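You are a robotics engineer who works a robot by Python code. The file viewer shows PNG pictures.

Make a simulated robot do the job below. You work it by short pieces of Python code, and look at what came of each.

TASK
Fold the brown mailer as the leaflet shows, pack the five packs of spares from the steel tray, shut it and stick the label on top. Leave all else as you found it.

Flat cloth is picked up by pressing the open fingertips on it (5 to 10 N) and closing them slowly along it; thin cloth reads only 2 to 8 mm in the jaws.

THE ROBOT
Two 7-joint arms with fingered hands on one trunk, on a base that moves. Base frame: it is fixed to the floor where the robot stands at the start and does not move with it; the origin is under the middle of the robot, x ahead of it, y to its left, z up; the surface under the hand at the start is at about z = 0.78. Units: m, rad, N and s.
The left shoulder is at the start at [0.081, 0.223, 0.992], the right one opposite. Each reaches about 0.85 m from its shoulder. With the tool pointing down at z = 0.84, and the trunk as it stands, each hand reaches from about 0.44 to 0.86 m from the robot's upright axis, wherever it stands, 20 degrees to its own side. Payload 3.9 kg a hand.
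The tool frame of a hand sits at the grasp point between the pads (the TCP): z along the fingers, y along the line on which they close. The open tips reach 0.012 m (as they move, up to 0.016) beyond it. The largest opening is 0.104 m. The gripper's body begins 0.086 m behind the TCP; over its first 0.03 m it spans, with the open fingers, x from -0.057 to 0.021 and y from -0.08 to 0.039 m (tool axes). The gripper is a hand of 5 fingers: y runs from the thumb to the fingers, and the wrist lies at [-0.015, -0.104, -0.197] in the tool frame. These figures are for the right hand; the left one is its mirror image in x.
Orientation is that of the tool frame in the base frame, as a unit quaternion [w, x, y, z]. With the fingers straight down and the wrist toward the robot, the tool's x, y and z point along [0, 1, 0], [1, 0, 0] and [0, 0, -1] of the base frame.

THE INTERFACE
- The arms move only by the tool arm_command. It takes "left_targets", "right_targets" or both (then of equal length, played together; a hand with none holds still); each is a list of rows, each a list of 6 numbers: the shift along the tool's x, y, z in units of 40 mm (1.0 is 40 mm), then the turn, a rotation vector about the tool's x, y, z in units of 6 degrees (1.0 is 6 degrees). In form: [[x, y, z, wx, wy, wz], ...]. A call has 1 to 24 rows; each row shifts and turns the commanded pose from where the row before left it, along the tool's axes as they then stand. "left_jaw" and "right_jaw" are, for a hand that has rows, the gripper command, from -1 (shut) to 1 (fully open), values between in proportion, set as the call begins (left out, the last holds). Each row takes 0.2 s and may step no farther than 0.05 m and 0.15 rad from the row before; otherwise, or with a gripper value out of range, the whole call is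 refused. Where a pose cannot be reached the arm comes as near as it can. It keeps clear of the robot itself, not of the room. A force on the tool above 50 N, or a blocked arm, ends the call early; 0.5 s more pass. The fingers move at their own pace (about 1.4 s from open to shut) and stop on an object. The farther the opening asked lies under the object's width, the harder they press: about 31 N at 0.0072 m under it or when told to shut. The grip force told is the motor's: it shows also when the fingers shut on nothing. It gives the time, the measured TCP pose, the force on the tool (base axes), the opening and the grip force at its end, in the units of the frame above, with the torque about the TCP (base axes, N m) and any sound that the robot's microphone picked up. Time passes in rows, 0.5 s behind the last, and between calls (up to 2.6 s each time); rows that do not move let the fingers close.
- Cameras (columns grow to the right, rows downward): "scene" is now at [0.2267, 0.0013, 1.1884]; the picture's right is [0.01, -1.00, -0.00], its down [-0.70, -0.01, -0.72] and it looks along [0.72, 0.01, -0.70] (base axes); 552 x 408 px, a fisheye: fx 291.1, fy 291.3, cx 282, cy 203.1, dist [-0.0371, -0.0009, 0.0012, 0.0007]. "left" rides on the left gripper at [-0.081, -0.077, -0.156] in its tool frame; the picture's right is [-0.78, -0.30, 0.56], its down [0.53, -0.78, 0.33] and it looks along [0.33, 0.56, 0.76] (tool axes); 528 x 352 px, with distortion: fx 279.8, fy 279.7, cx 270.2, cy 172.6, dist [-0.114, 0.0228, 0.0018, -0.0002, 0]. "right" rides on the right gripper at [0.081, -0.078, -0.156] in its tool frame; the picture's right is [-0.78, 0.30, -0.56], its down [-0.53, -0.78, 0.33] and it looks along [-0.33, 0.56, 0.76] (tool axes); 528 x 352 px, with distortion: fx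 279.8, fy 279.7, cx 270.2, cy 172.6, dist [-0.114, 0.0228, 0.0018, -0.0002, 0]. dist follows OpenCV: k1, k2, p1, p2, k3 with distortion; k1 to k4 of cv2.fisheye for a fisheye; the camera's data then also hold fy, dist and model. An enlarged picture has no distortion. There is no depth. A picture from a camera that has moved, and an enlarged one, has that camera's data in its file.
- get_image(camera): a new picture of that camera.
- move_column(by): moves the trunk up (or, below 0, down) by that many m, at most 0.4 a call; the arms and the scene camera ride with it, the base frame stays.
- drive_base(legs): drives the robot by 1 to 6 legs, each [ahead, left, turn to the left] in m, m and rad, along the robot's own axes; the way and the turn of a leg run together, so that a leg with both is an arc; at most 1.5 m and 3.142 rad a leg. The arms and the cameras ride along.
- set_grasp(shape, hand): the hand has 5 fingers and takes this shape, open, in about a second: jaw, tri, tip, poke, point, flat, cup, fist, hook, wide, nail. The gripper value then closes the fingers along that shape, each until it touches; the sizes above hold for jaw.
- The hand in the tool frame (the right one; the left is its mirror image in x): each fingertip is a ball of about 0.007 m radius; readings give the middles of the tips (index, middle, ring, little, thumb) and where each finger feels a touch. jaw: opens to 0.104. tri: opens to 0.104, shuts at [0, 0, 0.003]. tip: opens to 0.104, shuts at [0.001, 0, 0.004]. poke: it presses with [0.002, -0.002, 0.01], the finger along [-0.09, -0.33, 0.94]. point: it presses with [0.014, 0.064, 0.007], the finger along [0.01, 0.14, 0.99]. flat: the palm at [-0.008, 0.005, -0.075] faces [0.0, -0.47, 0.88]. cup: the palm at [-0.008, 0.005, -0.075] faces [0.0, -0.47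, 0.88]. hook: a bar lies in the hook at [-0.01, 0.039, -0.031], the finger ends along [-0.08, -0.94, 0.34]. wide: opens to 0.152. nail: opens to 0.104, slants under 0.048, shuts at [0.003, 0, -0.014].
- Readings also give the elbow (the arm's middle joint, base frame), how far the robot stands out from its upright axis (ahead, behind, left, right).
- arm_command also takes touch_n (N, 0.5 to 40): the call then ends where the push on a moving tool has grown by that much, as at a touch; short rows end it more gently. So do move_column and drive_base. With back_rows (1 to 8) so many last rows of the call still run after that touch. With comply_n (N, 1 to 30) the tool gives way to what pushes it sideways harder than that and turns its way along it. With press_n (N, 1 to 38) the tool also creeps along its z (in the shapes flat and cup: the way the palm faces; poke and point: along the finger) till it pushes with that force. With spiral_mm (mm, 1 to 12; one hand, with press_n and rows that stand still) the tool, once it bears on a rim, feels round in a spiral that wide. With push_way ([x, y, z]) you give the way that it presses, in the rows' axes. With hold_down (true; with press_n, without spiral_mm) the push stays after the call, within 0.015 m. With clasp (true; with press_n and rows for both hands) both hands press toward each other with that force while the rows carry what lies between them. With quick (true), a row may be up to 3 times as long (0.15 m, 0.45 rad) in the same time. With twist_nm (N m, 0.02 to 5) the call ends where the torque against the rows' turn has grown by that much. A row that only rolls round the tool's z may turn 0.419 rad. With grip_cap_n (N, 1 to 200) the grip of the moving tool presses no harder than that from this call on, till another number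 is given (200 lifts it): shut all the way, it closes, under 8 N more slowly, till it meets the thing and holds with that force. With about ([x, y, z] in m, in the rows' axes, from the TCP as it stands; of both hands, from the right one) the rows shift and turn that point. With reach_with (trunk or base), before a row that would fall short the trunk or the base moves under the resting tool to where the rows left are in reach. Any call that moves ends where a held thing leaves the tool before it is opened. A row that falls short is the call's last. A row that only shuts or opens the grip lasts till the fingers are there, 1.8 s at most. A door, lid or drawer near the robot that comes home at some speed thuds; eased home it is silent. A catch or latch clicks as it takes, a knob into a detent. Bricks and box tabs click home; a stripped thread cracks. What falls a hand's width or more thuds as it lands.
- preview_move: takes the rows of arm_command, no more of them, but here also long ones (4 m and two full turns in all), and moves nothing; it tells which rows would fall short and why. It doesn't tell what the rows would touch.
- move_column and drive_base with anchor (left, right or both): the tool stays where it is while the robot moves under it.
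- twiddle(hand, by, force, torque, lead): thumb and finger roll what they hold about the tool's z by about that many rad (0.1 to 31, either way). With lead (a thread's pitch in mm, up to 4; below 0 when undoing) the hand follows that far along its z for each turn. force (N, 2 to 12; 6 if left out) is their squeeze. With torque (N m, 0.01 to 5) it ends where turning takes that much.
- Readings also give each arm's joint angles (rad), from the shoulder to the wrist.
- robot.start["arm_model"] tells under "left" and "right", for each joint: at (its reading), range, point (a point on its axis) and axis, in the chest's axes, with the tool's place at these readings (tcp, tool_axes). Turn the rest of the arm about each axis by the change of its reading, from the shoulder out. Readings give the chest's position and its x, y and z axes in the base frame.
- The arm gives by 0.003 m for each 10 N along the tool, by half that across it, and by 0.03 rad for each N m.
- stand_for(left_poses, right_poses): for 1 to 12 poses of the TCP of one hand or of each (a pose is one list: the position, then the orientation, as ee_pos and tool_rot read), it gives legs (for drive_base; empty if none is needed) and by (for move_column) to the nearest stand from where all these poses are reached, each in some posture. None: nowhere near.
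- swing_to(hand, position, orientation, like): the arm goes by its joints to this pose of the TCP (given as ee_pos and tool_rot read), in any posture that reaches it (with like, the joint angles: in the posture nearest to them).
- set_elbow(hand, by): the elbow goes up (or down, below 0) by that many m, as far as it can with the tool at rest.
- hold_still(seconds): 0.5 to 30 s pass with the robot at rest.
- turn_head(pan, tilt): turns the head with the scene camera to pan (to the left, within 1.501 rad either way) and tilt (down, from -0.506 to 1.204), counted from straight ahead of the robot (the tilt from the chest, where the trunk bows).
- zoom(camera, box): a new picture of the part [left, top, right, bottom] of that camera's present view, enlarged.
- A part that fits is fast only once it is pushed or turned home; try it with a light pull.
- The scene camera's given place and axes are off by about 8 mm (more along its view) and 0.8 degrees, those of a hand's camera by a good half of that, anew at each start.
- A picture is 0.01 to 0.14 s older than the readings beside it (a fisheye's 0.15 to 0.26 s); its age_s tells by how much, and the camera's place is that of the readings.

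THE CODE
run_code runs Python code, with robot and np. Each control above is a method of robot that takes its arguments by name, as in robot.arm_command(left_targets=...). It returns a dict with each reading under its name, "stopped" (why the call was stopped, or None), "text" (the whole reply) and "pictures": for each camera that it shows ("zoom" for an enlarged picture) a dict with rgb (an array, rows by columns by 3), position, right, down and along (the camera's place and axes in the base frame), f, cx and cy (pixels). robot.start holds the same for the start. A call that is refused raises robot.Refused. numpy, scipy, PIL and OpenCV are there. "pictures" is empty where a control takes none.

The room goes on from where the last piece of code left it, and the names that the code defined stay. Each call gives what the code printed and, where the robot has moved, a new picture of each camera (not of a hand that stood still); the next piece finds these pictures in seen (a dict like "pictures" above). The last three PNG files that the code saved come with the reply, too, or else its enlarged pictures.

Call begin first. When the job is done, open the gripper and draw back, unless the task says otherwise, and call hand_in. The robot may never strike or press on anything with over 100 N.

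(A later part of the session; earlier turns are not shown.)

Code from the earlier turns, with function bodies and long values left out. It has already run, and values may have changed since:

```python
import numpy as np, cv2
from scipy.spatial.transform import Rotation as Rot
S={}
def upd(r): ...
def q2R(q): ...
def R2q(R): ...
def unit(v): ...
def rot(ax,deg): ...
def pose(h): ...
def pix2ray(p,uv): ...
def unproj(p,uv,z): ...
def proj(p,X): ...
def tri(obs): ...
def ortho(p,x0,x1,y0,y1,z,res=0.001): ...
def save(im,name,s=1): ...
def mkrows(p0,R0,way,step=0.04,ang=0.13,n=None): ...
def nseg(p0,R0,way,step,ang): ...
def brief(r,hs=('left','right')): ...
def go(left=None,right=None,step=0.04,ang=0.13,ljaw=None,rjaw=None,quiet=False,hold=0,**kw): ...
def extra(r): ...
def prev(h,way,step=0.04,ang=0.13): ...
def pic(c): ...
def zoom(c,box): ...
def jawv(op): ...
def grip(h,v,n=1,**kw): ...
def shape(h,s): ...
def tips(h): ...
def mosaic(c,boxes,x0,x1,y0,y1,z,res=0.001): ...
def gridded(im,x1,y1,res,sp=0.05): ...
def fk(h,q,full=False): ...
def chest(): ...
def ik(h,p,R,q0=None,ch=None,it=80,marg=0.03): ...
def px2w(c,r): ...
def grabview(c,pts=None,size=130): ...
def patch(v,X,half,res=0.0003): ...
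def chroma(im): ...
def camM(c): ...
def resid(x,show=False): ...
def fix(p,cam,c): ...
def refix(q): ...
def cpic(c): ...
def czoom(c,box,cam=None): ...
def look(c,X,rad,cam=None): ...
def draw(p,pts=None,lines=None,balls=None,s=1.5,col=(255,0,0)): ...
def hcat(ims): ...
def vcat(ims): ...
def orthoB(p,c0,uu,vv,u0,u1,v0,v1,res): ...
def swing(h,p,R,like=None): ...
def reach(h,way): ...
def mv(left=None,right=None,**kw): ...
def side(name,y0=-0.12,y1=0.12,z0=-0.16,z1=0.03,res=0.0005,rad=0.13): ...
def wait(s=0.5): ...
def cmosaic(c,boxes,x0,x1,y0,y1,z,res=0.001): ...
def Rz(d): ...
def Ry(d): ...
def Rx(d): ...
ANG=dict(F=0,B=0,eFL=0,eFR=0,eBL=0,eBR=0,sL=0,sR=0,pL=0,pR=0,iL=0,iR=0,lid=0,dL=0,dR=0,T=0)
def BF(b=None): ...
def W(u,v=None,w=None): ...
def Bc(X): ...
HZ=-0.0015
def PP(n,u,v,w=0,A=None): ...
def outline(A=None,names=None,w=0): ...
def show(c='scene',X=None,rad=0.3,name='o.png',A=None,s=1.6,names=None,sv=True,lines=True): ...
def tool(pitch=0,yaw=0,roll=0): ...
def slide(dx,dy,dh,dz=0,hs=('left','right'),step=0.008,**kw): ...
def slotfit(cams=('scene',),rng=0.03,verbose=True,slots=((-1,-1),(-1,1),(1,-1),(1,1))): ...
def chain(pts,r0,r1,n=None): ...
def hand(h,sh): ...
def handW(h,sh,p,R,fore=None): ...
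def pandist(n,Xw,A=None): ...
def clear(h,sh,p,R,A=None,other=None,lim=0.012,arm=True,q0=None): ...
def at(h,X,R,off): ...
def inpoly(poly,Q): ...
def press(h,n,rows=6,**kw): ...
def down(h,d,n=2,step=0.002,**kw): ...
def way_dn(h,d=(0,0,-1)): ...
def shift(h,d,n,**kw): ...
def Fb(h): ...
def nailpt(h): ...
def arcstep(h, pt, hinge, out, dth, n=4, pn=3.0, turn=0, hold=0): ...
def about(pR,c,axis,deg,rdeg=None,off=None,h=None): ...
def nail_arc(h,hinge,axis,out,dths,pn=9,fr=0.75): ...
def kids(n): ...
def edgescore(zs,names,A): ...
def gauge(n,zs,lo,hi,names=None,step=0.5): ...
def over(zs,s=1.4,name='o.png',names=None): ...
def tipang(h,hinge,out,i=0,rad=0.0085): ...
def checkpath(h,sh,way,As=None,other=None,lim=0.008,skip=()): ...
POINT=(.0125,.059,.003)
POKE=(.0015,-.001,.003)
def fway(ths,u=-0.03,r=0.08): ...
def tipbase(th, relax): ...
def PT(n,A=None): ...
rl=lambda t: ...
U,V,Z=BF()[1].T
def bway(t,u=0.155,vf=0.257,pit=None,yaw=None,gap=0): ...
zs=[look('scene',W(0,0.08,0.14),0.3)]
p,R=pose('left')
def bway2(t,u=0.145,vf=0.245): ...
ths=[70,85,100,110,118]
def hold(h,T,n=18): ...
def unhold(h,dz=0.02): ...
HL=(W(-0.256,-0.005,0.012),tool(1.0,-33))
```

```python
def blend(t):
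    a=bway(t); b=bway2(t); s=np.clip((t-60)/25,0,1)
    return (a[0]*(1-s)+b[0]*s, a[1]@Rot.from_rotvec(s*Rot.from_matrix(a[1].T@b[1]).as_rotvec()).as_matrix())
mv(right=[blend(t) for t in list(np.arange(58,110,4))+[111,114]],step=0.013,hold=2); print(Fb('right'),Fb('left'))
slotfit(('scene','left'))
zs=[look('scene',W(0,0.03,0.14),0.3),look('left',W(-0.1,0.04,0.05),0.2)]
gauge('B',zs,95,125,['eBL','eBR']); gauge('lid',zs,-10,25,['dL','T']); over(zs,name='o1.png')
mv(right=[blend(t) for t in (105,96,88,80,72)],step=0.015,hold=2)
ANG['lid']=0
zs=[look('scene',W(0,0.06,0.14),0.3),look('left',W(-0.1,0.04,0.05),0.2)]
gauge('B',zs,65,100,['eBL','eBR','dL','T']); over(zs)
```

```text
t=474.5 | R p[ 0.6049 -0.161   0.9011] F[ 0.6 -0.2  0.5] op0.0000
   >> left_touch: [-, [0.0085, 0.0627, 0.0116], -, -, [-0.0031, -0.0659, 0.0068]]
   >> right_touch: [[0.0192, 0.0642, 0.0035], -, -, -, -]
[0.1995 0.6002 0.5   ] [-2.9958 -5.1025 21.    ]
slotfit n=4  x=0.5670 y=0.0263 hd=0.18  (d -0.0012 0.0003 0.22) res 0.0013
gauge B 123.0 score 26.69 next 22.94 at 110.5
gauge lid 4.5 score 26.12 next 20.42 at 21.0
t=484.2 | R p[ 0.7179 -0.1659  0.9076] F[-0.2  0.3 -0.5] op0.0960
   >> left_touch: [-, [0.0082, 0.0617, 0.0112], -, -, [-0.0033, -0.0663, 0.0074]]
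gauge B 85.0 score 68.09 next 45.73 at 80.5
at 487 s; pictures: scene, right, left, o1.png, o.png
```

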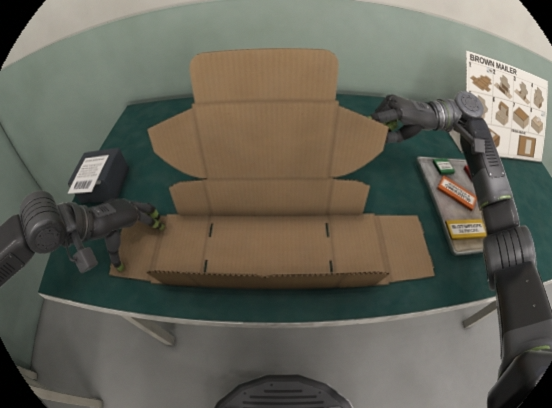

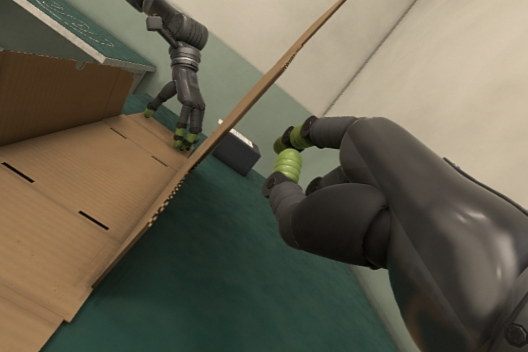

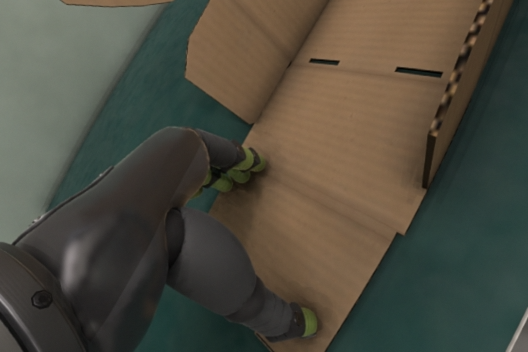

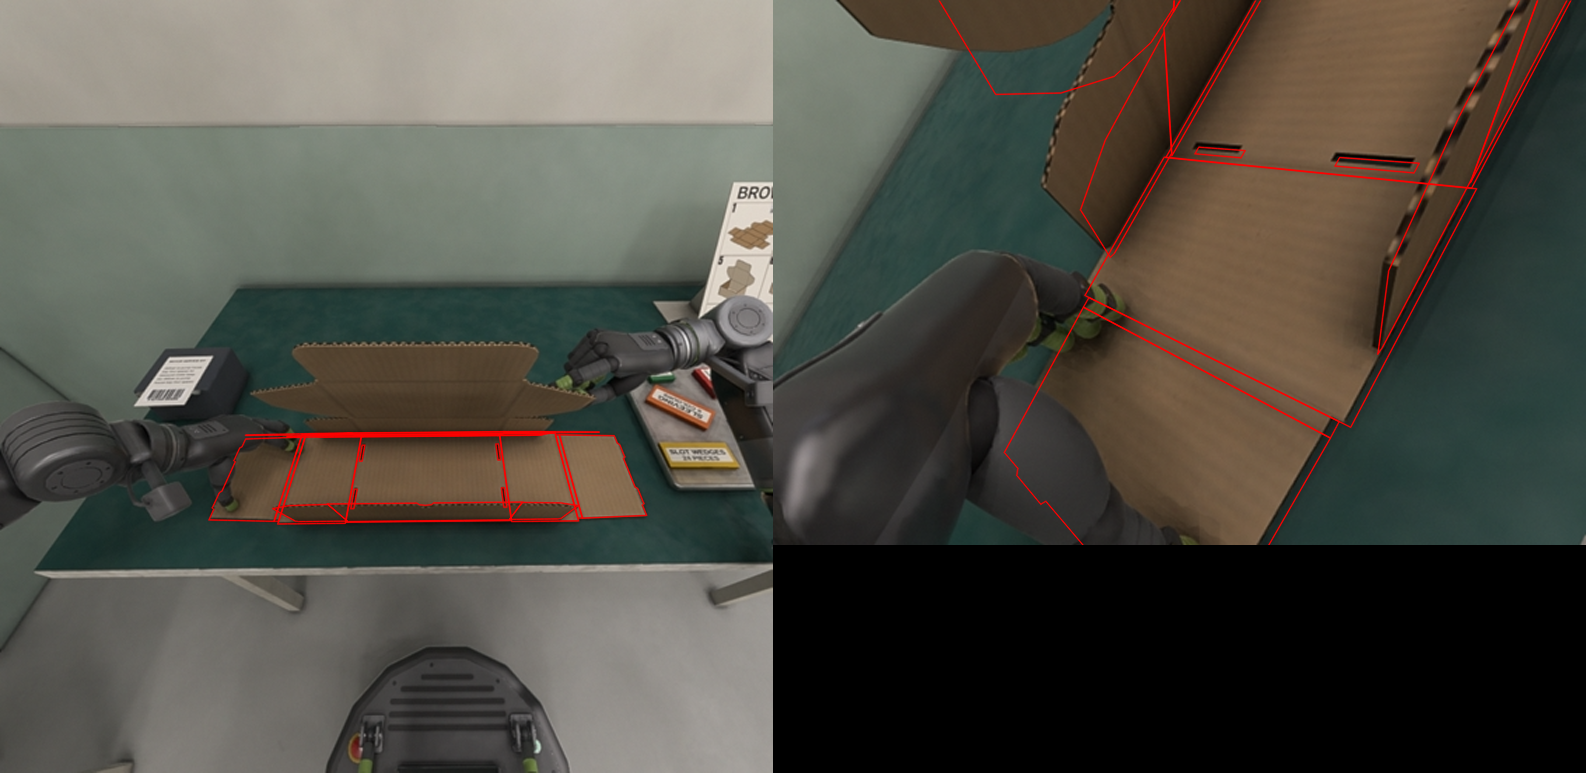

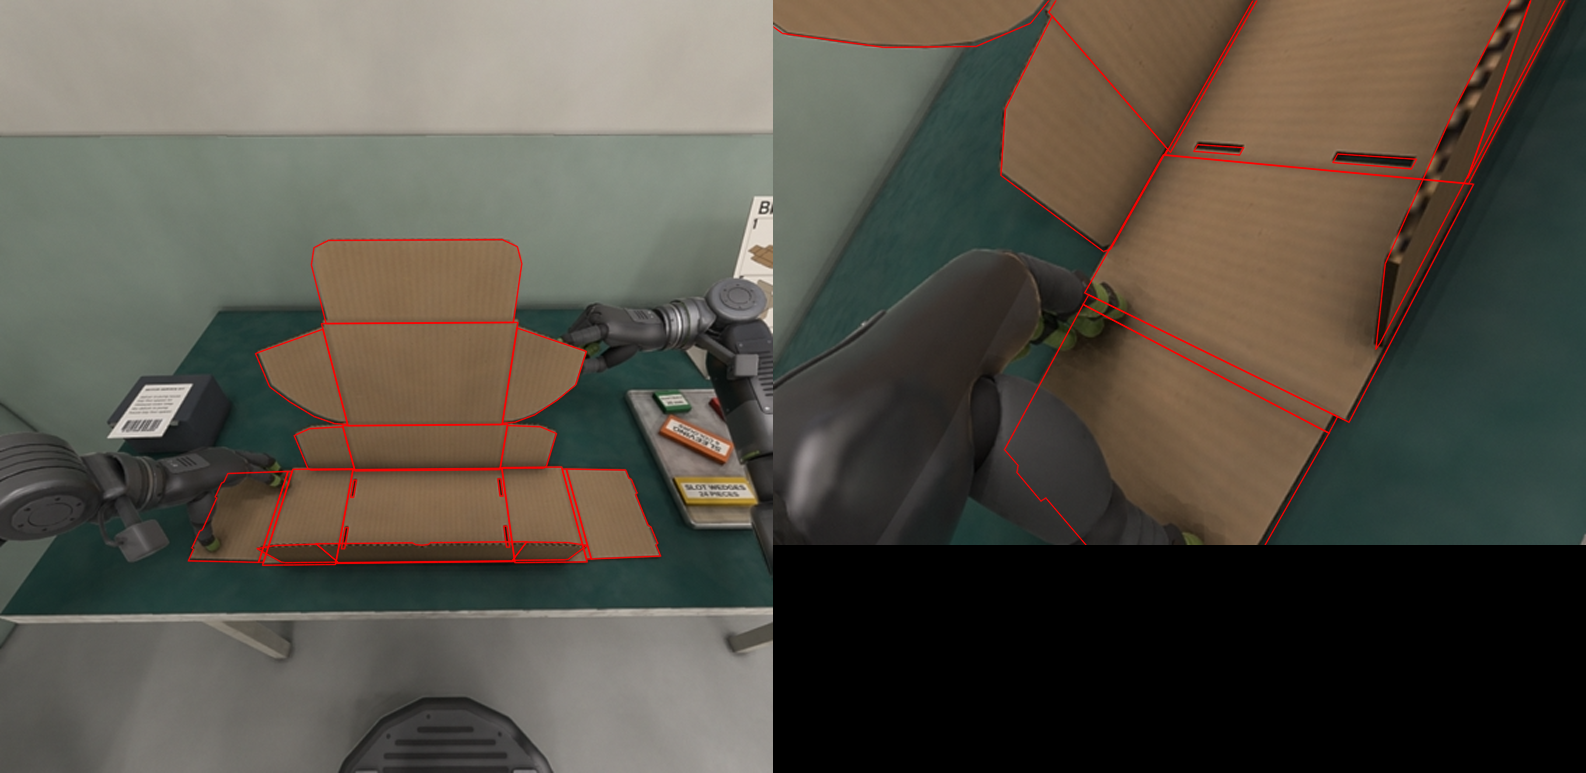

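```python
U,V,Z=BF()[1].T
def fwayR(t,u=0.07,r=0.08,gap=0): return at('right',PP('F',u,-.0765-r,-0.0098-gap,dict(F=t)),tool(25,62),POINT)
ths=[80,95,105,117]
checkpath('right','point',[fwayR(t) for t in ths],[dict(F=t) for t in ths],other=('jaw104',*HL),lim=0.012)
print(clear('left','jaw104',*pose('left'),A=dict(F=118),lim=0.02)[0])
p,R=pose('right'); T=fwayR(78,gap=0.012)
way=[(p+U*0.09,None),(p+U*0.11-V*0.15+Z*0.03,tool(35,80)),(T[0]+U*0.13+Z*0.10,T[1]),(T[0]+Z*0.07-V*0.01,T[1]),T]
def dense(h,way,d=0.02):
    p,R=pose(h); out=[]
    for a,b in way:
        a=p if a is None else np.array(a); b=R if b is None else b
        rv=Rot.from_matrix(R.T@b).as_rotvec(); n=int(max(np.linalg.norm(a-p)/d,np.linalg.norm(rv)/0.1))+1
        out+=[(p+(a-p)*t,R@Rot.from_rotvec(rv*t).as_matrix()) for t in np.linspace(0,1,n+1)[1:]]; p,R=a,b
    return out
def sweep(h,sh,way,other=None,lim=0.012,A=None):
    if isinstance(way,tuple): way=[way]
    worst={}; q=None
    for i,T in enumerate(dense(h,way)):
        o,q=clear(h,sh,*T,A=A,other=other,q0=q,lim=lim)
        for k,v in o.items():
            if k not in worst or (v<worst[k][0])!=(k=='IK'): worst[k]=(v,i)
    print('sweep',h,worst); return worst
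w=sweep('right','point',way,other=('jaw104',*HL))
```

```text
0 {'F': 80} {'IK': 0.03, 'F:f1': -5.6, 'F:f2': 7.8, 'F:f0': -0.2, 'eFR:f1': -4.3, 'eFR:f2': -4.8, 'eFR:f3': 1.7} [ 0.76  1.28 -0.77  2.48  1.42 -0.57 -0.12]
1 {'F': 95} {'IK': 0.016, 'F:f1': -1.3, 'F:f2': 7.5, 'F:f0': -0.2, 'eFR:f1': -0.6, 'eFR:f2': -2.0, 'eFR:f3': 3.8} [ 0.97  1.28 -0.96  2.48  1.33 -0.55  0.01]
2 {'F': 105} {'IK': 0.006, 'F:f1': 1.5, 'F:f2': 8.2, 'F:f0': -0.2, 'eFR:f1': 2.0, 'eFR:f2': -0.0, 'eFR:f3': 5.1} [ 1.03  1.28 -1.03  2.48  1.25 -0.54  0.09]
3 {'F': 117} {'F:f1': 4.9, 'F:f2': 9.3, 'F:f0': -0.2, 'eFR:f1': 5.1, 'eFR:f2': 2.6, 'eFR:f3': 7.1} [ 1.04  1.25 -1.03  2.45  1.23 -0.55  0.09]
{'sL:f1': 11.3, 'sL:f0': 1.7, 'pL:f1': 5.6, 'pL:f0': 1.1, 'iL:f2': 4.5, 'iL:f1': 0.3, 'iL:thumb': -2.0, 'iL:f0': 1.8, 'table:f2': 7.5, 'table:f1': 3.3, 'table:thumb': 1.0, 'table:f0': 4.1}
sweep right {'IK': (0.053, 26), 'F:f1': (8.2, 30), 'F:f2': (6.0, 30), 'eFR:f1': (8.4, 30), 'eFR:f2': (-2.1, 30), 'eFR:f3': (2.1, 30)}
at 487 s; pictures: none, as the robot has not moved
```

```python
def fwayR(t,u=0.05,r=0.083,gap=0): return at('right',PP('F',u,-.0765-r,-0.0098-gap,dict(F=t)),tool(12,55),POKE)
ths=[80,95,105,117]
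checkpath('right','poke',[fwayR(t) for t in ths],[dict(F=t) for t in ths],other=('jaw104',*HL),lim=0.012)
p,R=pose('right'); T=fwayR(78,gap=0.012)
way=[(p+U*0.08,None),(p+U*0.09-V*0.15+Z*0.05,tool(25,75))]
w=sweep('right','point',way,other=('jaw104',*HL))
mv(right=way); shape('right','poke'); wait(1)
way=[(T[0]+U*0.10+Z*0.07,T[1]),(T[0]+Z*0.06,T[1]),T]
w=sweep('right','poke',way,other=('jaw104',*HL))
```

```text
0 {'F': 80} {'IK': 0.019, 'F:f0': -2.0} [ 1.33  0.72 -1.05  2.48  1.05 -1.29  0.67]
1 {'F': 95} {'IK': 0.003, 'F:f0': -0.2} [ 1.34  0.75 -1.07  2.48  1.02 -1.26  0.67]
2 {'F': 105} {'F:f0': -0.2} [ 1.34  0.75 -1.07  2.45  1.02 -1.23  0.64]
3 {'F': 117} {'F:f0': -0.2} [ 1.33  0.75 -1.07  2.39  1.02 -1.2   0.58]
sweep right {}
t=490.7 | R p[ 0.568  -0.2597  0.9586] F[ 0.1  0.  -0.8] op0.0960
   off right 0.0035 m 0.2 deg
   >> left_touch: [-, [0.0075, 0.0623, 0.0112], -, -, [-0.0046, -0.0663, 0.0069]]
t=492.7 | R p[ 0.5682 -0.2601  0.9587] F[ 0.1 -0.5  0.4] op0.0001
   >> left_touch: [-, [0.0079, 0.0626, 0.0121], -, -, [-0.0042, -0.0664, 0.0073]]
sweep right {'IK': (0.028, 17), 'F:f0': (11.5, 17)}
at 494 s; pictures: scene, right
```

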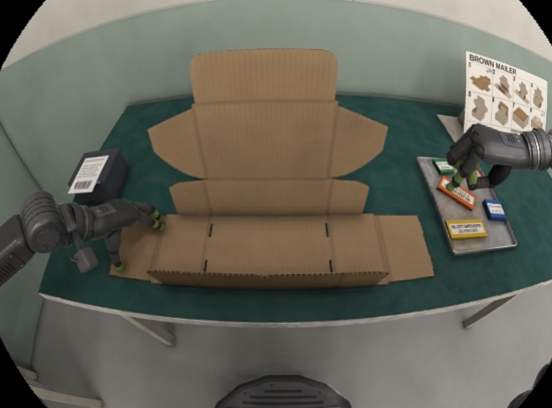

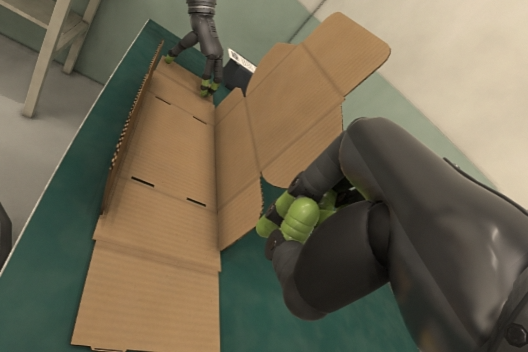

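```python
def fwayR(t,u=0.05,r=0.083,gap=0): return at('right',PP('F',u,-.0765-r,-0.0098-gap,dict(F=t)),tool(5,82),POKE)
ths=[80,95,105,117]
checkpath('right','poke',[fwayR(t) for t in ths],[dict(F=t) for t in ths],other=('jaw104',*HL),lim=0.012)
T=fwayR(79,gap=0.009)
way=[(T[0]+U*0.10+Z*0.07,T[1]),(T[0]+Z*0.06,T[1]),T]
w=sweep('right','poke',way,other=('jaw104',*HL))
if 'IK' not in w:
    mv(right=way[:2]); mv(right=T,step=0.015)
    mv(right=[fwayR(t) for t in (85,91,97,103,108,112,116)],step=0.01,hold=3)
    print(tipang('right',W(0,-.0765,HZ),-V),Fb('right'),S['right_fingertips'][0])
    zs=[look('scene',W(0,-0.05,0.05),0.22),look('left',W(-0.12,-0.04,0.05),0.15)]
    gauge('F',zs,104,124,['F','eFL','eFR']); over(zs)
```

```text
0 {'F': 80} {'F:thumb': 11.2, 'F:f0': -1.6} [ 1.27  0.65 -0.92  2.33  1.43 -1.34  0.08]
1 {'F': 95} {'F:f0': -0.2} [ 1.28  0.64 -0.92  2.25  1.45 -1.34  0.02]
2 {'F': 105} {'F:f0': -0.2} [ 1.28  0.63 -0.92  2.2   1.46 -1.34 -0.03]
3 {'F': 117} {'F:f0': -0.2} [ 1.28  0.62 -0.93  2.14  1.46 -1.33 -0.08]
sweep right {'F:f0': (7.8, 17), 'F:f1': (11.2, 18)}
t=499.0 | R p[ 0.4597 -0.0215  0.9211] F[-0.7 -0.3  0.7] op0.0001
   >> left_touch: [-, [0.0086, 0.0621, 0.0117], -, -, [-0.0039, -0.0659, 0.0066]]
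t=500.8 | R p[ 0.4604 -0.0234  0.8622] F[-0.7  0.1  0. ] op0.0001
   >> left_touch: [-, [0.0078, 0.0624, 0.0112], -, -, [-0.0038, -0.0663, 0.0066]]
t=504.0 | R p[ 0.52   -0.023   0.8624] F[-1.8 -1.1  0.6] op0.0001
   >> left_touch: [-, [0.0082, 0.0624, 0.0118], -, -, [-0.0041, -0.0662, 0.0072]]
   >> right_touch: [[-0.0035, 0.0027, 0.01], -, -, -, -]
(np.float64(115.1030100031968), np.float64(0.0825275669523072)) [ 1.0945 -1.8034  0.6   ] [0.0022, -0.0008, 0.0029]
gauge F 116.5 score 40.27 next 28.24 at 112.0
at 506 s; pictures: scene, right, o.png
```

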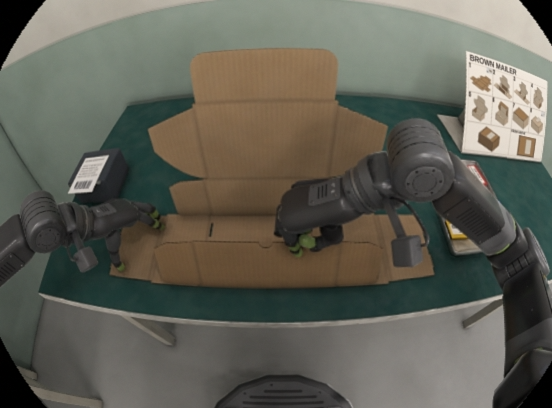

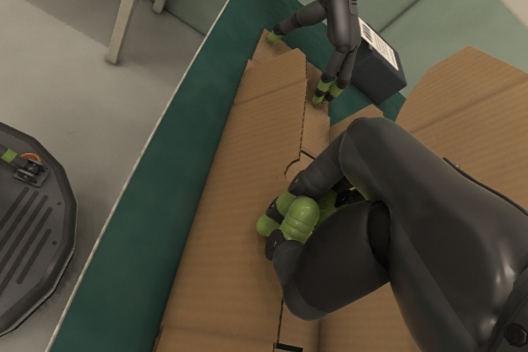

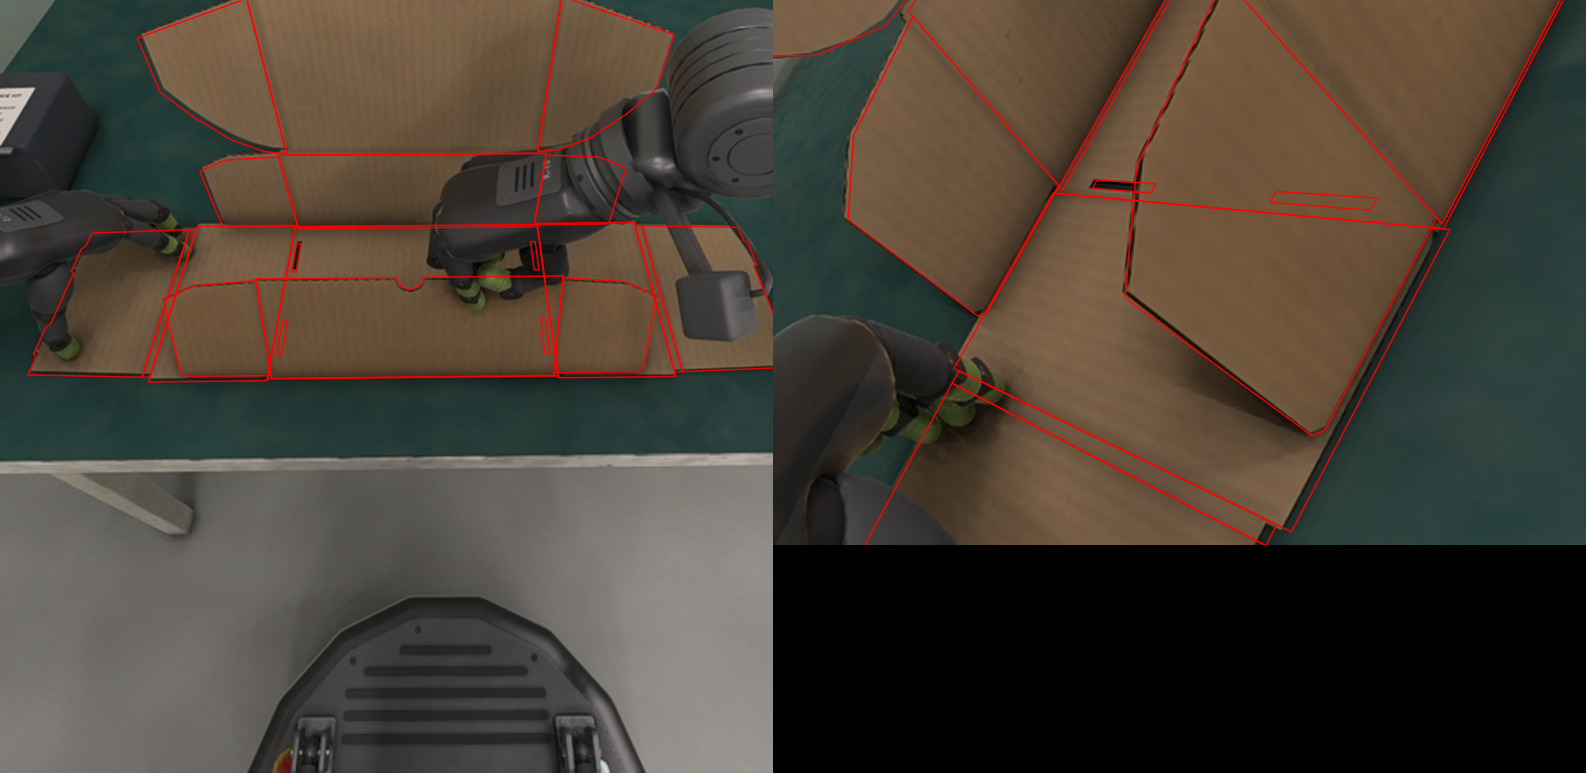

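```python
mv(right=[fwayR(t) for t in (105,95,86)]+[fwayR(84,gap=0.008)],step=0.01)
T=fwayR(84,gap=0.008)
mv(right=[(T[0]+Z*0.07,None),(W(0.25,-0.03,0.15),tool(15,80))])
unhold('left',0.06); mv(left=(W(-0.27,-0.03,0.14),tool(15,-70)))
slotfit(('scene','left','right'))
for k in range(2):
    zs=[look('scene',W(0,0.03,0.12),0.28),look('left',W(-0.1,0.0,0.05),0.16),look('right',W(0.1,0.0,0.05),0.16)]
    gauge('F',zs,78,96,['F','eFL','eFR']); gauge('B',zs,75,96,['eBL','eBR','dL','dR','T'])
    if k==0: wait(20)
over(zs[1:])
```

```text
t=510.7 | R p[ 0.468  -0.0231  0.8663] F[0.6 0.2 1.4] op0.0001
   >> left_touch: [-, [0.0076, 0.0626, 0.0115], -, -, [-0.0036, -0.0653, 0.0067]]
t=513.8 | R p[ 0.5382 -0.2253  0.9317] F[-0.2 -0.2 -0.6] op0.0001
   >> left_touch: [-, [0.0081, 0.0619, 0.0103], -, -, [-0.0037, -0.0659, 0.0069]]
t=516.9 | L p[0.5384 0.2966 0.9227] F[ 0.   0.9 -0.1] op0.0999
slotfit n=5  x=0.5687 y=0.0263 hd=-0.12  (d 0.0017 -0.0000 -0.30) res 0.0007
gauge F 88.5 score 62.58 next 42.37 at 78.0
gauge B 85.0 score 99.57 next 52.98 at 80.5
gauge F 88.5 score 63.87 next 42.60 at 78.0
gauge B 85.0 score 100.46 next 52.53 at 80.5
at 537 s; pictures: scene, right, left, o.png
```

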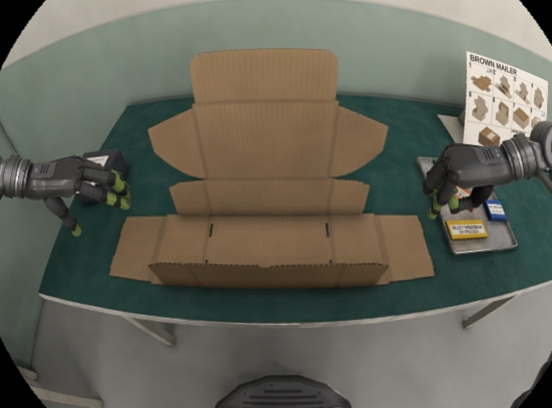

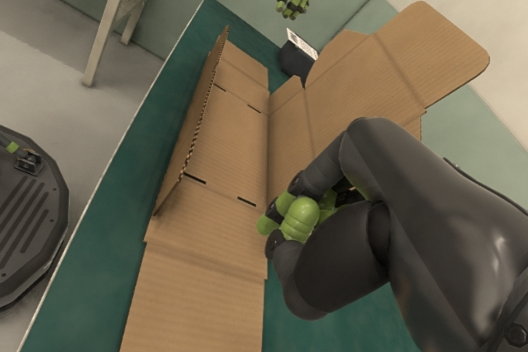

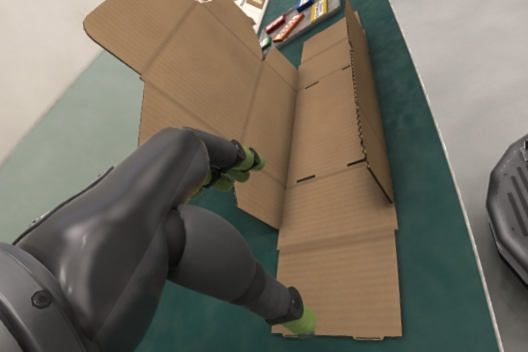

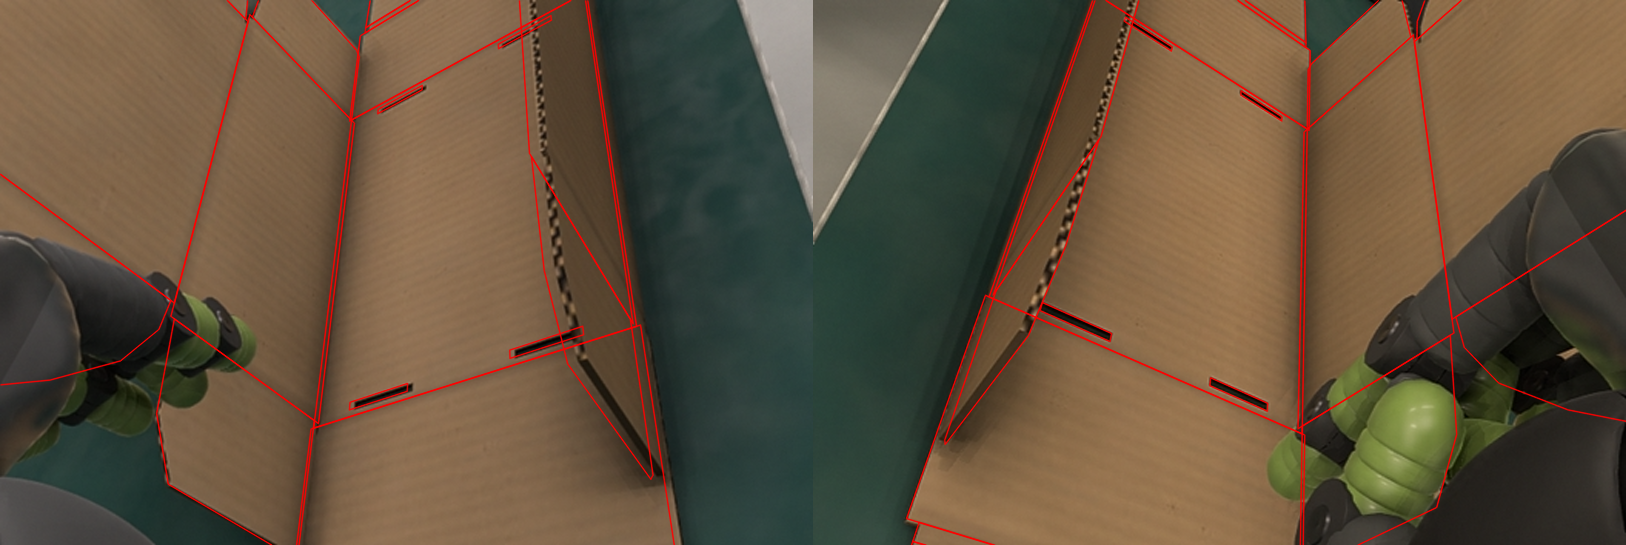

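```python
ANG['F']=87.5; U,V,Z=BF()[1].T
def eway(n,t,r=0.058,h=0.03,gap=0,pit=28,y0=None,y1=None,off=POINT):
    s=1 if n[2]=='R' else -1; hd='right' if s>0 else 'left'; f=n[1]=='F'
    X=PP(n,s*(0.115+r),(-1 if f else 1)*(0.0765+h),-0.0098-gap,{n:t})
    y0=(30 if f else 112) if y0 is None else y0; y1=(90 if f else 80) if y1 is None else y1
    return at(hd,X,tool(pit,s*np.interp(t,[0,115],[y0,y1])),off)
HL=(W(-0.045,-0.008,0.012),tool(0.8,-78))
print(clear('left','jaw104',*HL,lim=0.02))
ths=[0,20,45,70,95,118]
checkpath('right','point',[eway('eBR',t) for t in ths],[dict(eBR=t) for t in ths],other=('jaw104',*HL),lim=0.012)
checkpath('right','point',[eway('eFR',t) for t in ths],[dict(eFR=t,eBR=90) for t in ths],other=('jaw104',*HL),lim=0.012)
```

```text
({'base:f2': 5.8, 'base:f1': 1.8, 'base:thumb': 2.2, 'base:f0': 2.8, 'sL:thumb': 10.9, 'table:f2': 8.8, 'table:f1': 4.8, 'table:thumb': 5.2, 'table:f0': 5.8}, array([ 1.3827,  0.8109, -1.2309,  2.0481,  1.4896, -1.0892, -0.2083]))
0 {'eBR': 0} {'eBR:f0': -0.2} [ 1.29  0.46 -0.69  0.73  1.94 -1.9  -1.65]
1 {'eBR': 20} {'eBR:f0': -0.2} [ 1.14  0.59 -0.62  1.05  2.   -1.76 -1.48]
2 {'eBR': 45} {'eBR:f0': -0.2} [ 0.98  0.71 -0.56  1.35  2.03 -1.58 -1.33]
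3 {'eBR': 70} {'eBR:f0': -0.2} [ 0.85  0.78 -0.52  1.58  2.01 -1.39 -1.19]
4 {'eBR': 95} {'eBR:f0': -0.2} [ 0.76  0.83 -0.5   1.76  1.94 -1.2  -1.04]
5 {'eBR': 118} {'eBR:f0': -0.2} [ 0.73  0.83 -0.52  1.86  1.84 -1.06 -0.91]
0 {'eFR': 0, 'eBR': 90} {'IK': 0.061, 'eFR:f0': -0.2} [ 0.98  1.65 -1.7   2.48  1.94  0.41 -0.88]
1 {'eFR': 20, 'eBR': 90} {'IK': 0.025, 'eFR:f0': -0.2} [ 1.35  1.66 -1.82  2.48  2.58  0.15 -1.44]
2 {'eFR': 45, 'eBR': 90} {'eFR:f0': -0.2} [ 0.86  1.57 -1.16  2.39  1.61 -0.11 -0.44]
3 {'eFR': 70, 'eBR': 90} {'eFR:f0': -0.2} [ 0.93  1.4  -1.09  2.19  2.19 -0.42 -1.04]
4 {'eFR': 95, 'eBR': 90} {'eFR:f0': -0.2} [ 1.    1.2  -1.05  2.01  2.23 -0.71 -1.14]
5 {'eFR': 118, 'eBR': 90} {'eFR:f0': -0.2, 'eBR:f1': 11.5} [ 1.07  1.05 -1.05  1.88  2.23 -0.91 -1.2 ]
at 537 s; pictures: none, as the robot has not moved
```

```python
shape('right','point'); wait(1)
wl=[(W(-0.2,-0.012,0.125),HL[1]),(HL[0]+Z*0.11,HL[1]),(HL[0]+Z*0.012,HL[1])]
sweep('left','jaw104',wl,lim=0.01)
T=eway('eBR',0,gap=0.010)
wr=[(W(0.31,0.03,0.10),tool(25,95)),(T[0]+U*0.06+Z*0.04,T[1]),T]
w=sweep('right','point',wr,other=('jaw104',*HL),lim=0.02)
mv(left=wl,ljaw=1); hold('left',HL,18)
mv(right=wr[:2]); mv(right=T,step=0.015); print(Bc(tips('right')[0]))
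mv(right=[eway('eBR',t) for t in np.arange(0,61,7.5)],step=0.012,hold=2); print(Fb('right'))
zs=[look('scene',W(0.1,0.05,0.05),0.18),look('right',W(0.13,0.05,0.04),0.12)]
gauge('B',zs[:1],78,100,['eBL','dL','T']); gauge('eBR',zs,30,80,['eBR'],1); over(zs)
```

```text
t=538.5 | R p[ 0.5383 -0.2231  0.9316] F[-0.3  0.5 -0.4] op0.0001
sweep left {}
sweep right {'eBR:f0': (8.9, 13)}
t=542.0 | L p[0.5596 0.0695 0.8071] F[-0.5  0.2 -0.8] op0.0999
   >> left_touch: [-, [0.0071, 0.0621, 0.0103], -, -, -]
t=547.2 | L p[0.5609 0.0699 0.7916] F[-1.8  2.  17. ] op0.0996
   >> left_touch: [-, [0.0077, 0.0593, 0.0123], -, -, [-0.0001, -0.0616, 0.0072]]
t=549.2 | R p[ 0.6958 -0.2507  0.8252] F[0.4 0.2 0.1] op0.0959
   >> left_touch: [-, [0.0081, 0.0623, 0.0121], -, -, [0.0005, -0.0644, 0.0062]]
t=551.5 | R p[ 0.6977 -0.1948  0.7844] F[ 0.5  0.3 -1. ] op0.0959
   >> left_touch: [-, [0.0084, 0.064, 0.0108], -, -, [-0.0002, -0.0636, 0.0048]]
[0.1744 0.0966 0.0309]
t=555.0 | R p[ 0.6176 -0.1775  0.7918] F[0.  0.  0.8] op0.0000
   >> left_touch: [-, [0.0065, 0.0616, 0.0104], -, -, [0.0004, -0.065, 0.0049]]
   >> right_touch: [[0.0186, 0.069, 0.0056], -, -, -, -]
[0.  0.  0.8]
gauge B 92.0 score 0.69 next 0.32 at 87.5
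gauge eBR 60.0 score 10.49 next 8.44 at 55.0
at 555 s; pictures: scene, right, left, o.png
```

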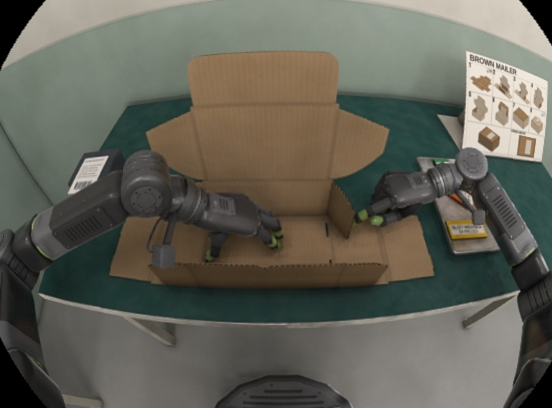

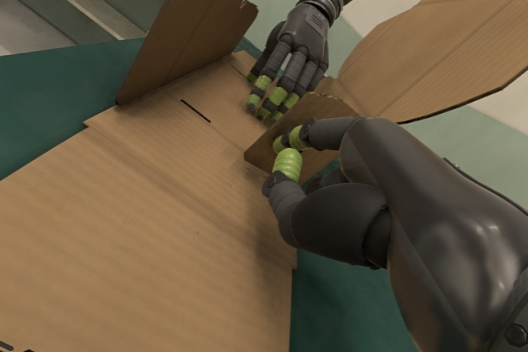

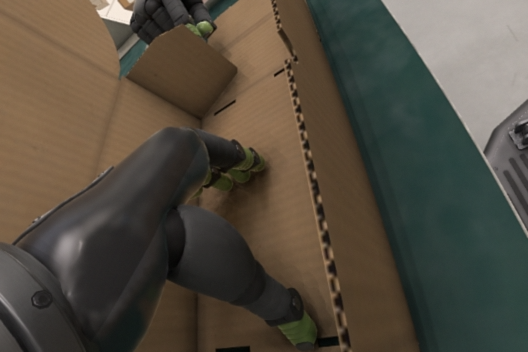

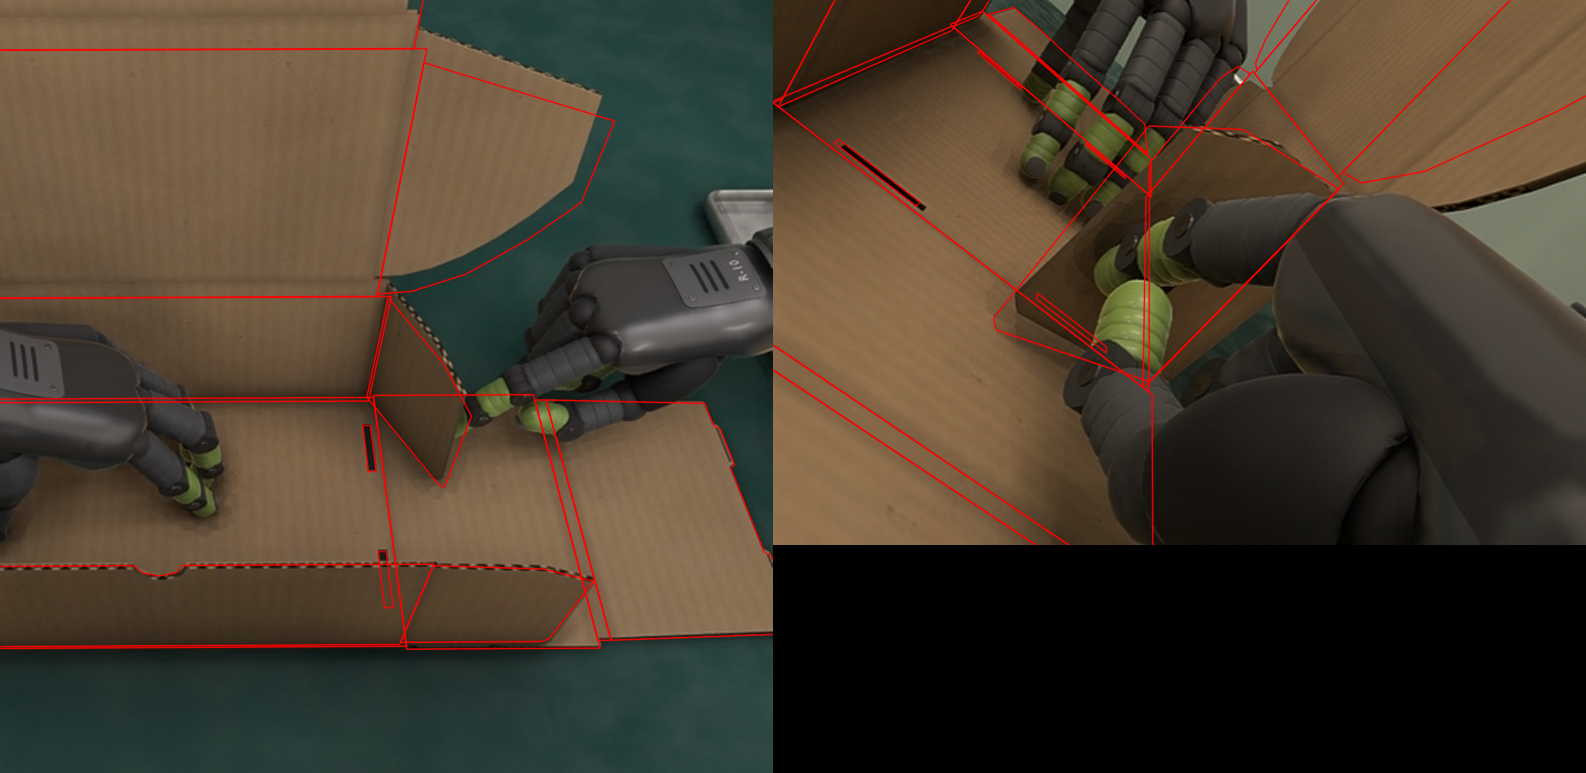

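```python
ANG['B']=86
mv(right=[eway('eBR',t) for t in np.linspace(67,115,8)],step=0.012,hold=2); print(Fb('right'))
zs=[look('scene',W(0.1,0.05,0.05),0.18),look('left',W(0.1,0.03,0.04),0.12)]
gauge('eBR',zs,100,130,['eBR'],1); over(zs,name='o1.png')
mv(right=[eway('eBR',t) for t in (103,92,82)]+[eway('eBR',80,gap=0.02)],step=0.012)
zs=[look('scene',W(0.1,0.05,0.05),0.18),look('left',W(0.1,0.03,0.04),0.12)]
gauge('eBR',zs,70,105,['eBR'],1); over(zs)
```

```text
t=557.9 | R p[ 0.595  -0.1258  0.7899] F[0.4 0.1 0.1] op0.0000
   >> left_touch: [-, [0.007, 0.062, 0.0117], -, -, [-0.0006, -0.0652, 0.0051]]
   >> right_touch: [[0.0116, 0.0703, 0.005], -, -, -, -]
[-0.1009  0.3998  0.1   ]
gauge eBR 115.0 score 14.57 next 11.56 at 120.0
t=559.6 | R p[ 0.607  -0.1812  0.7881] F[-0.2  0.3  0.1] op0.0959
   >> left_touch: [-, [0.0073, 0.0623, 0.0113], -, -, [0.0004, -0.0652, 0.0045]]
gauge eBR 77.0 score 12.63 next 11.14 at 72.0
at 560 s; pictures: scene, right, o1.png, o.png
```

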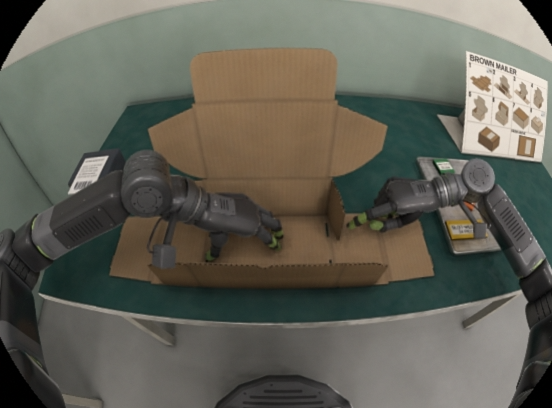

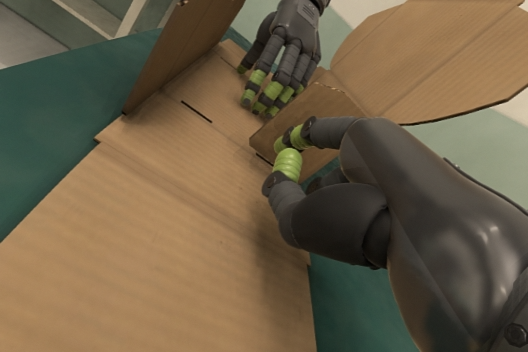

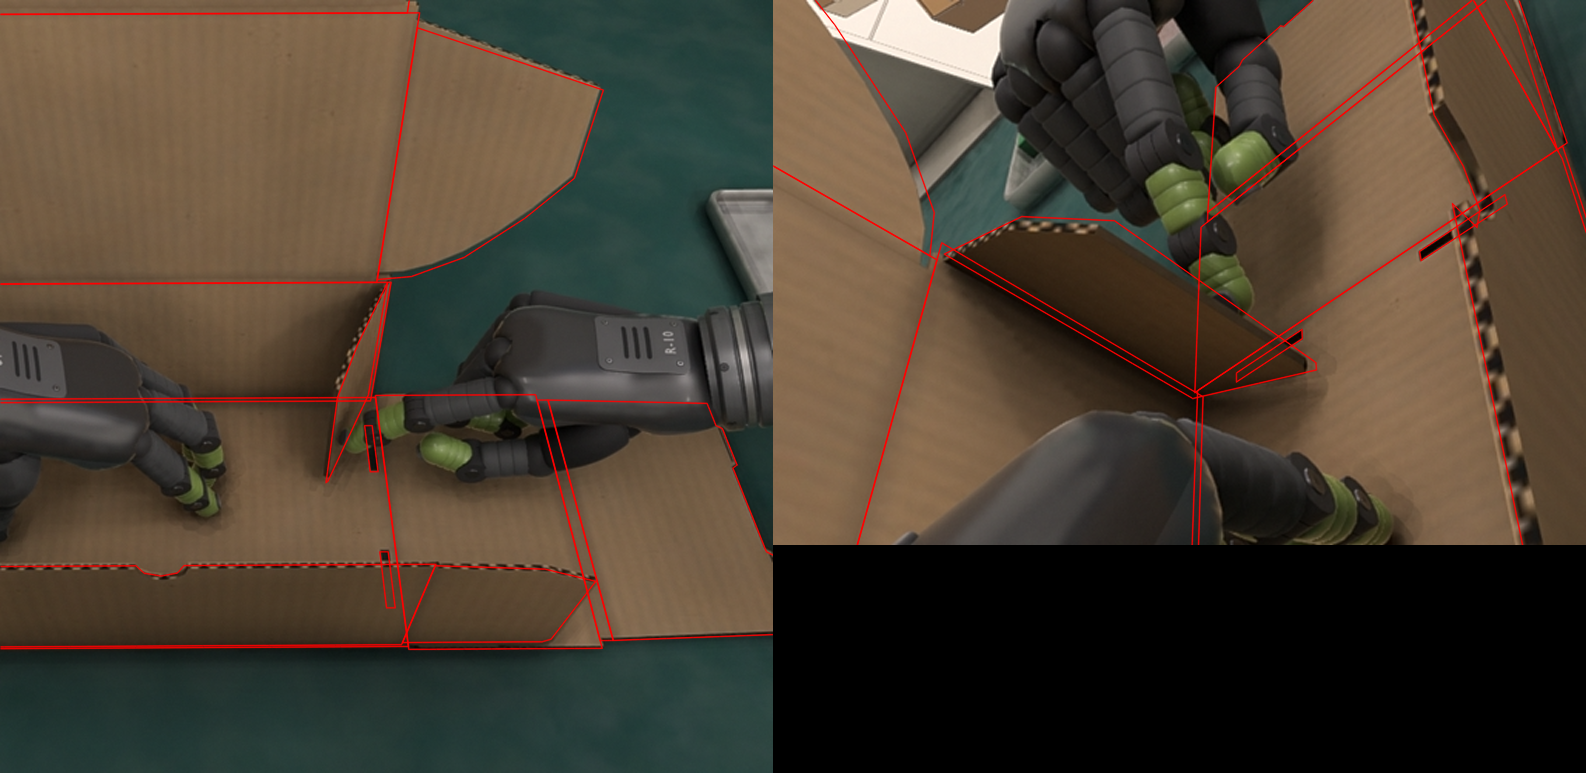

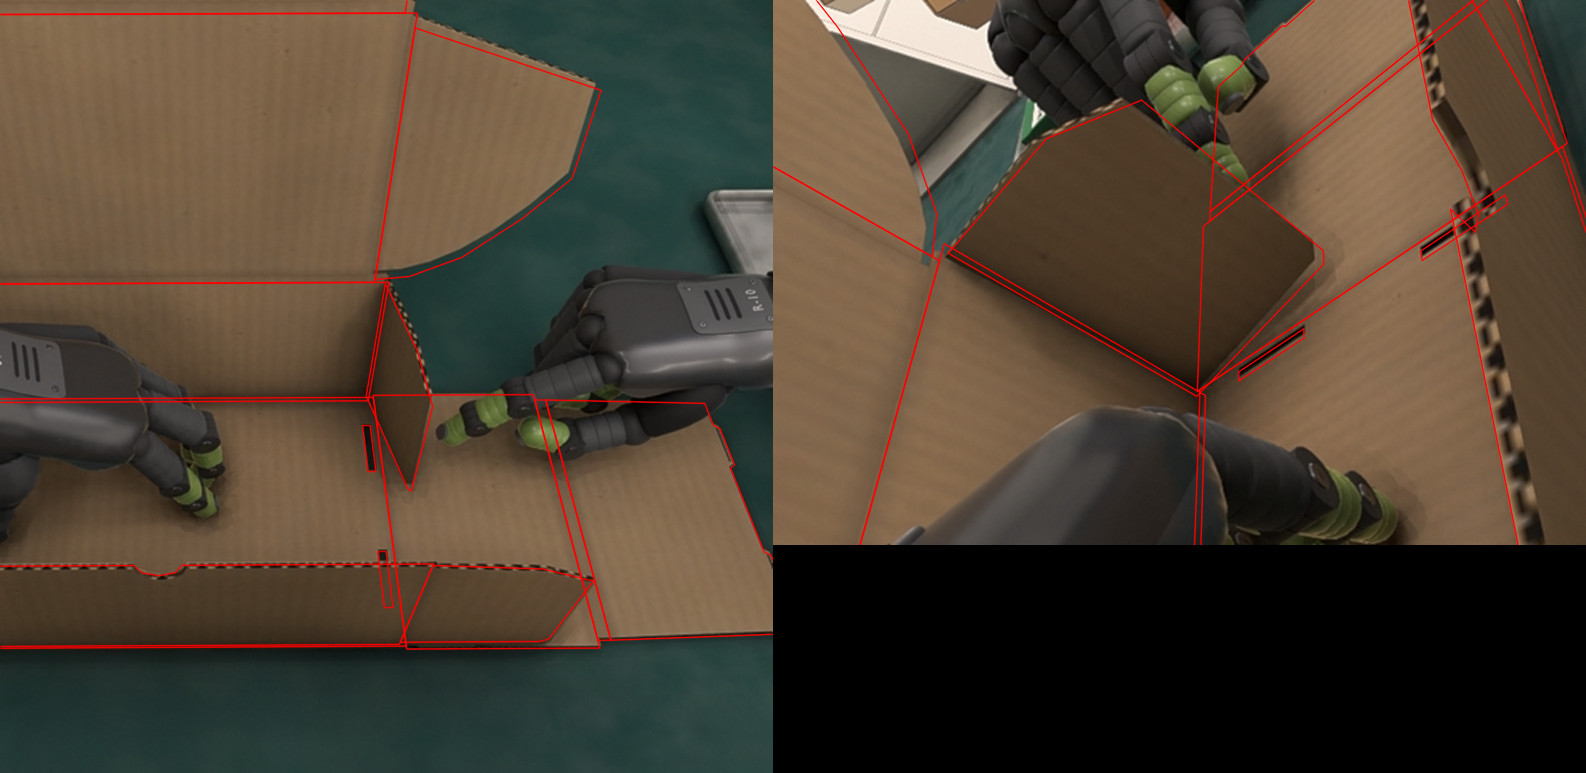

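```python
ANG['B']=85
checkpath('right','point',[eway('eBR',t,y1=72) for t in (118,130)],[dict(eBR=t) for t in (118,130)],other=('jaw104',*HL),lim=0.012)
mv(right=[eway('eBR',t,y1=72) for t in np.linspace(78,129,9)],step=0.012,hold=2); print(Fb('right'))
mv(right=[eway('eBR',t,y1=72) for t in (115,103,92)]+[eway('eBR',88,gap=0.02)],step=0.012)
zs=[look('scene',W(0.1,0.05,0.05),0.18),look('left',W(0.1,0.03,0.04),0.12)]
gauge('eBR',zs,70,105,['eBR'],1); over(zs)
```

```text
0 {'eBR': 118} {'eBR:f0': -0.2} [ 0.83  1.03 -0.78  1.99  1.86 -0.74 -0.79]
1 {'eBR': 130} {'eBR:f0': -0.2} [ 0.86  0.99 -0.8   1.98  1.82 -0.73 -0.76]
t=562.2 | R p[ 0.5937 -0.114   0.7918] F[-0.3 -1.1 -0.2] op0.0959
   >> left_touch: [-, [0.008, 0.0618, 0.011], -, -, [-0.0004, -0.066, 0.0046]]
   >> right_touch: [[0.0101, 0.0685, 0.005], -, -, -, -]
[ 1.1006 -0.2977 -0.2   ]
t=564.4 | R p[ 0.6015 -0.1739  0.7901] F[ 0.1 -0.3  0.2] op0.0959
   >> left_touch: [-, [0.0083, 0.0622, 0.011], -, -, [0.0008, -0.0646, 0.0052]]
gauge eBR 87.0 score 13.43 next 10.89 at 100.0
at 564 s; pictures: scene, right, o.png
```

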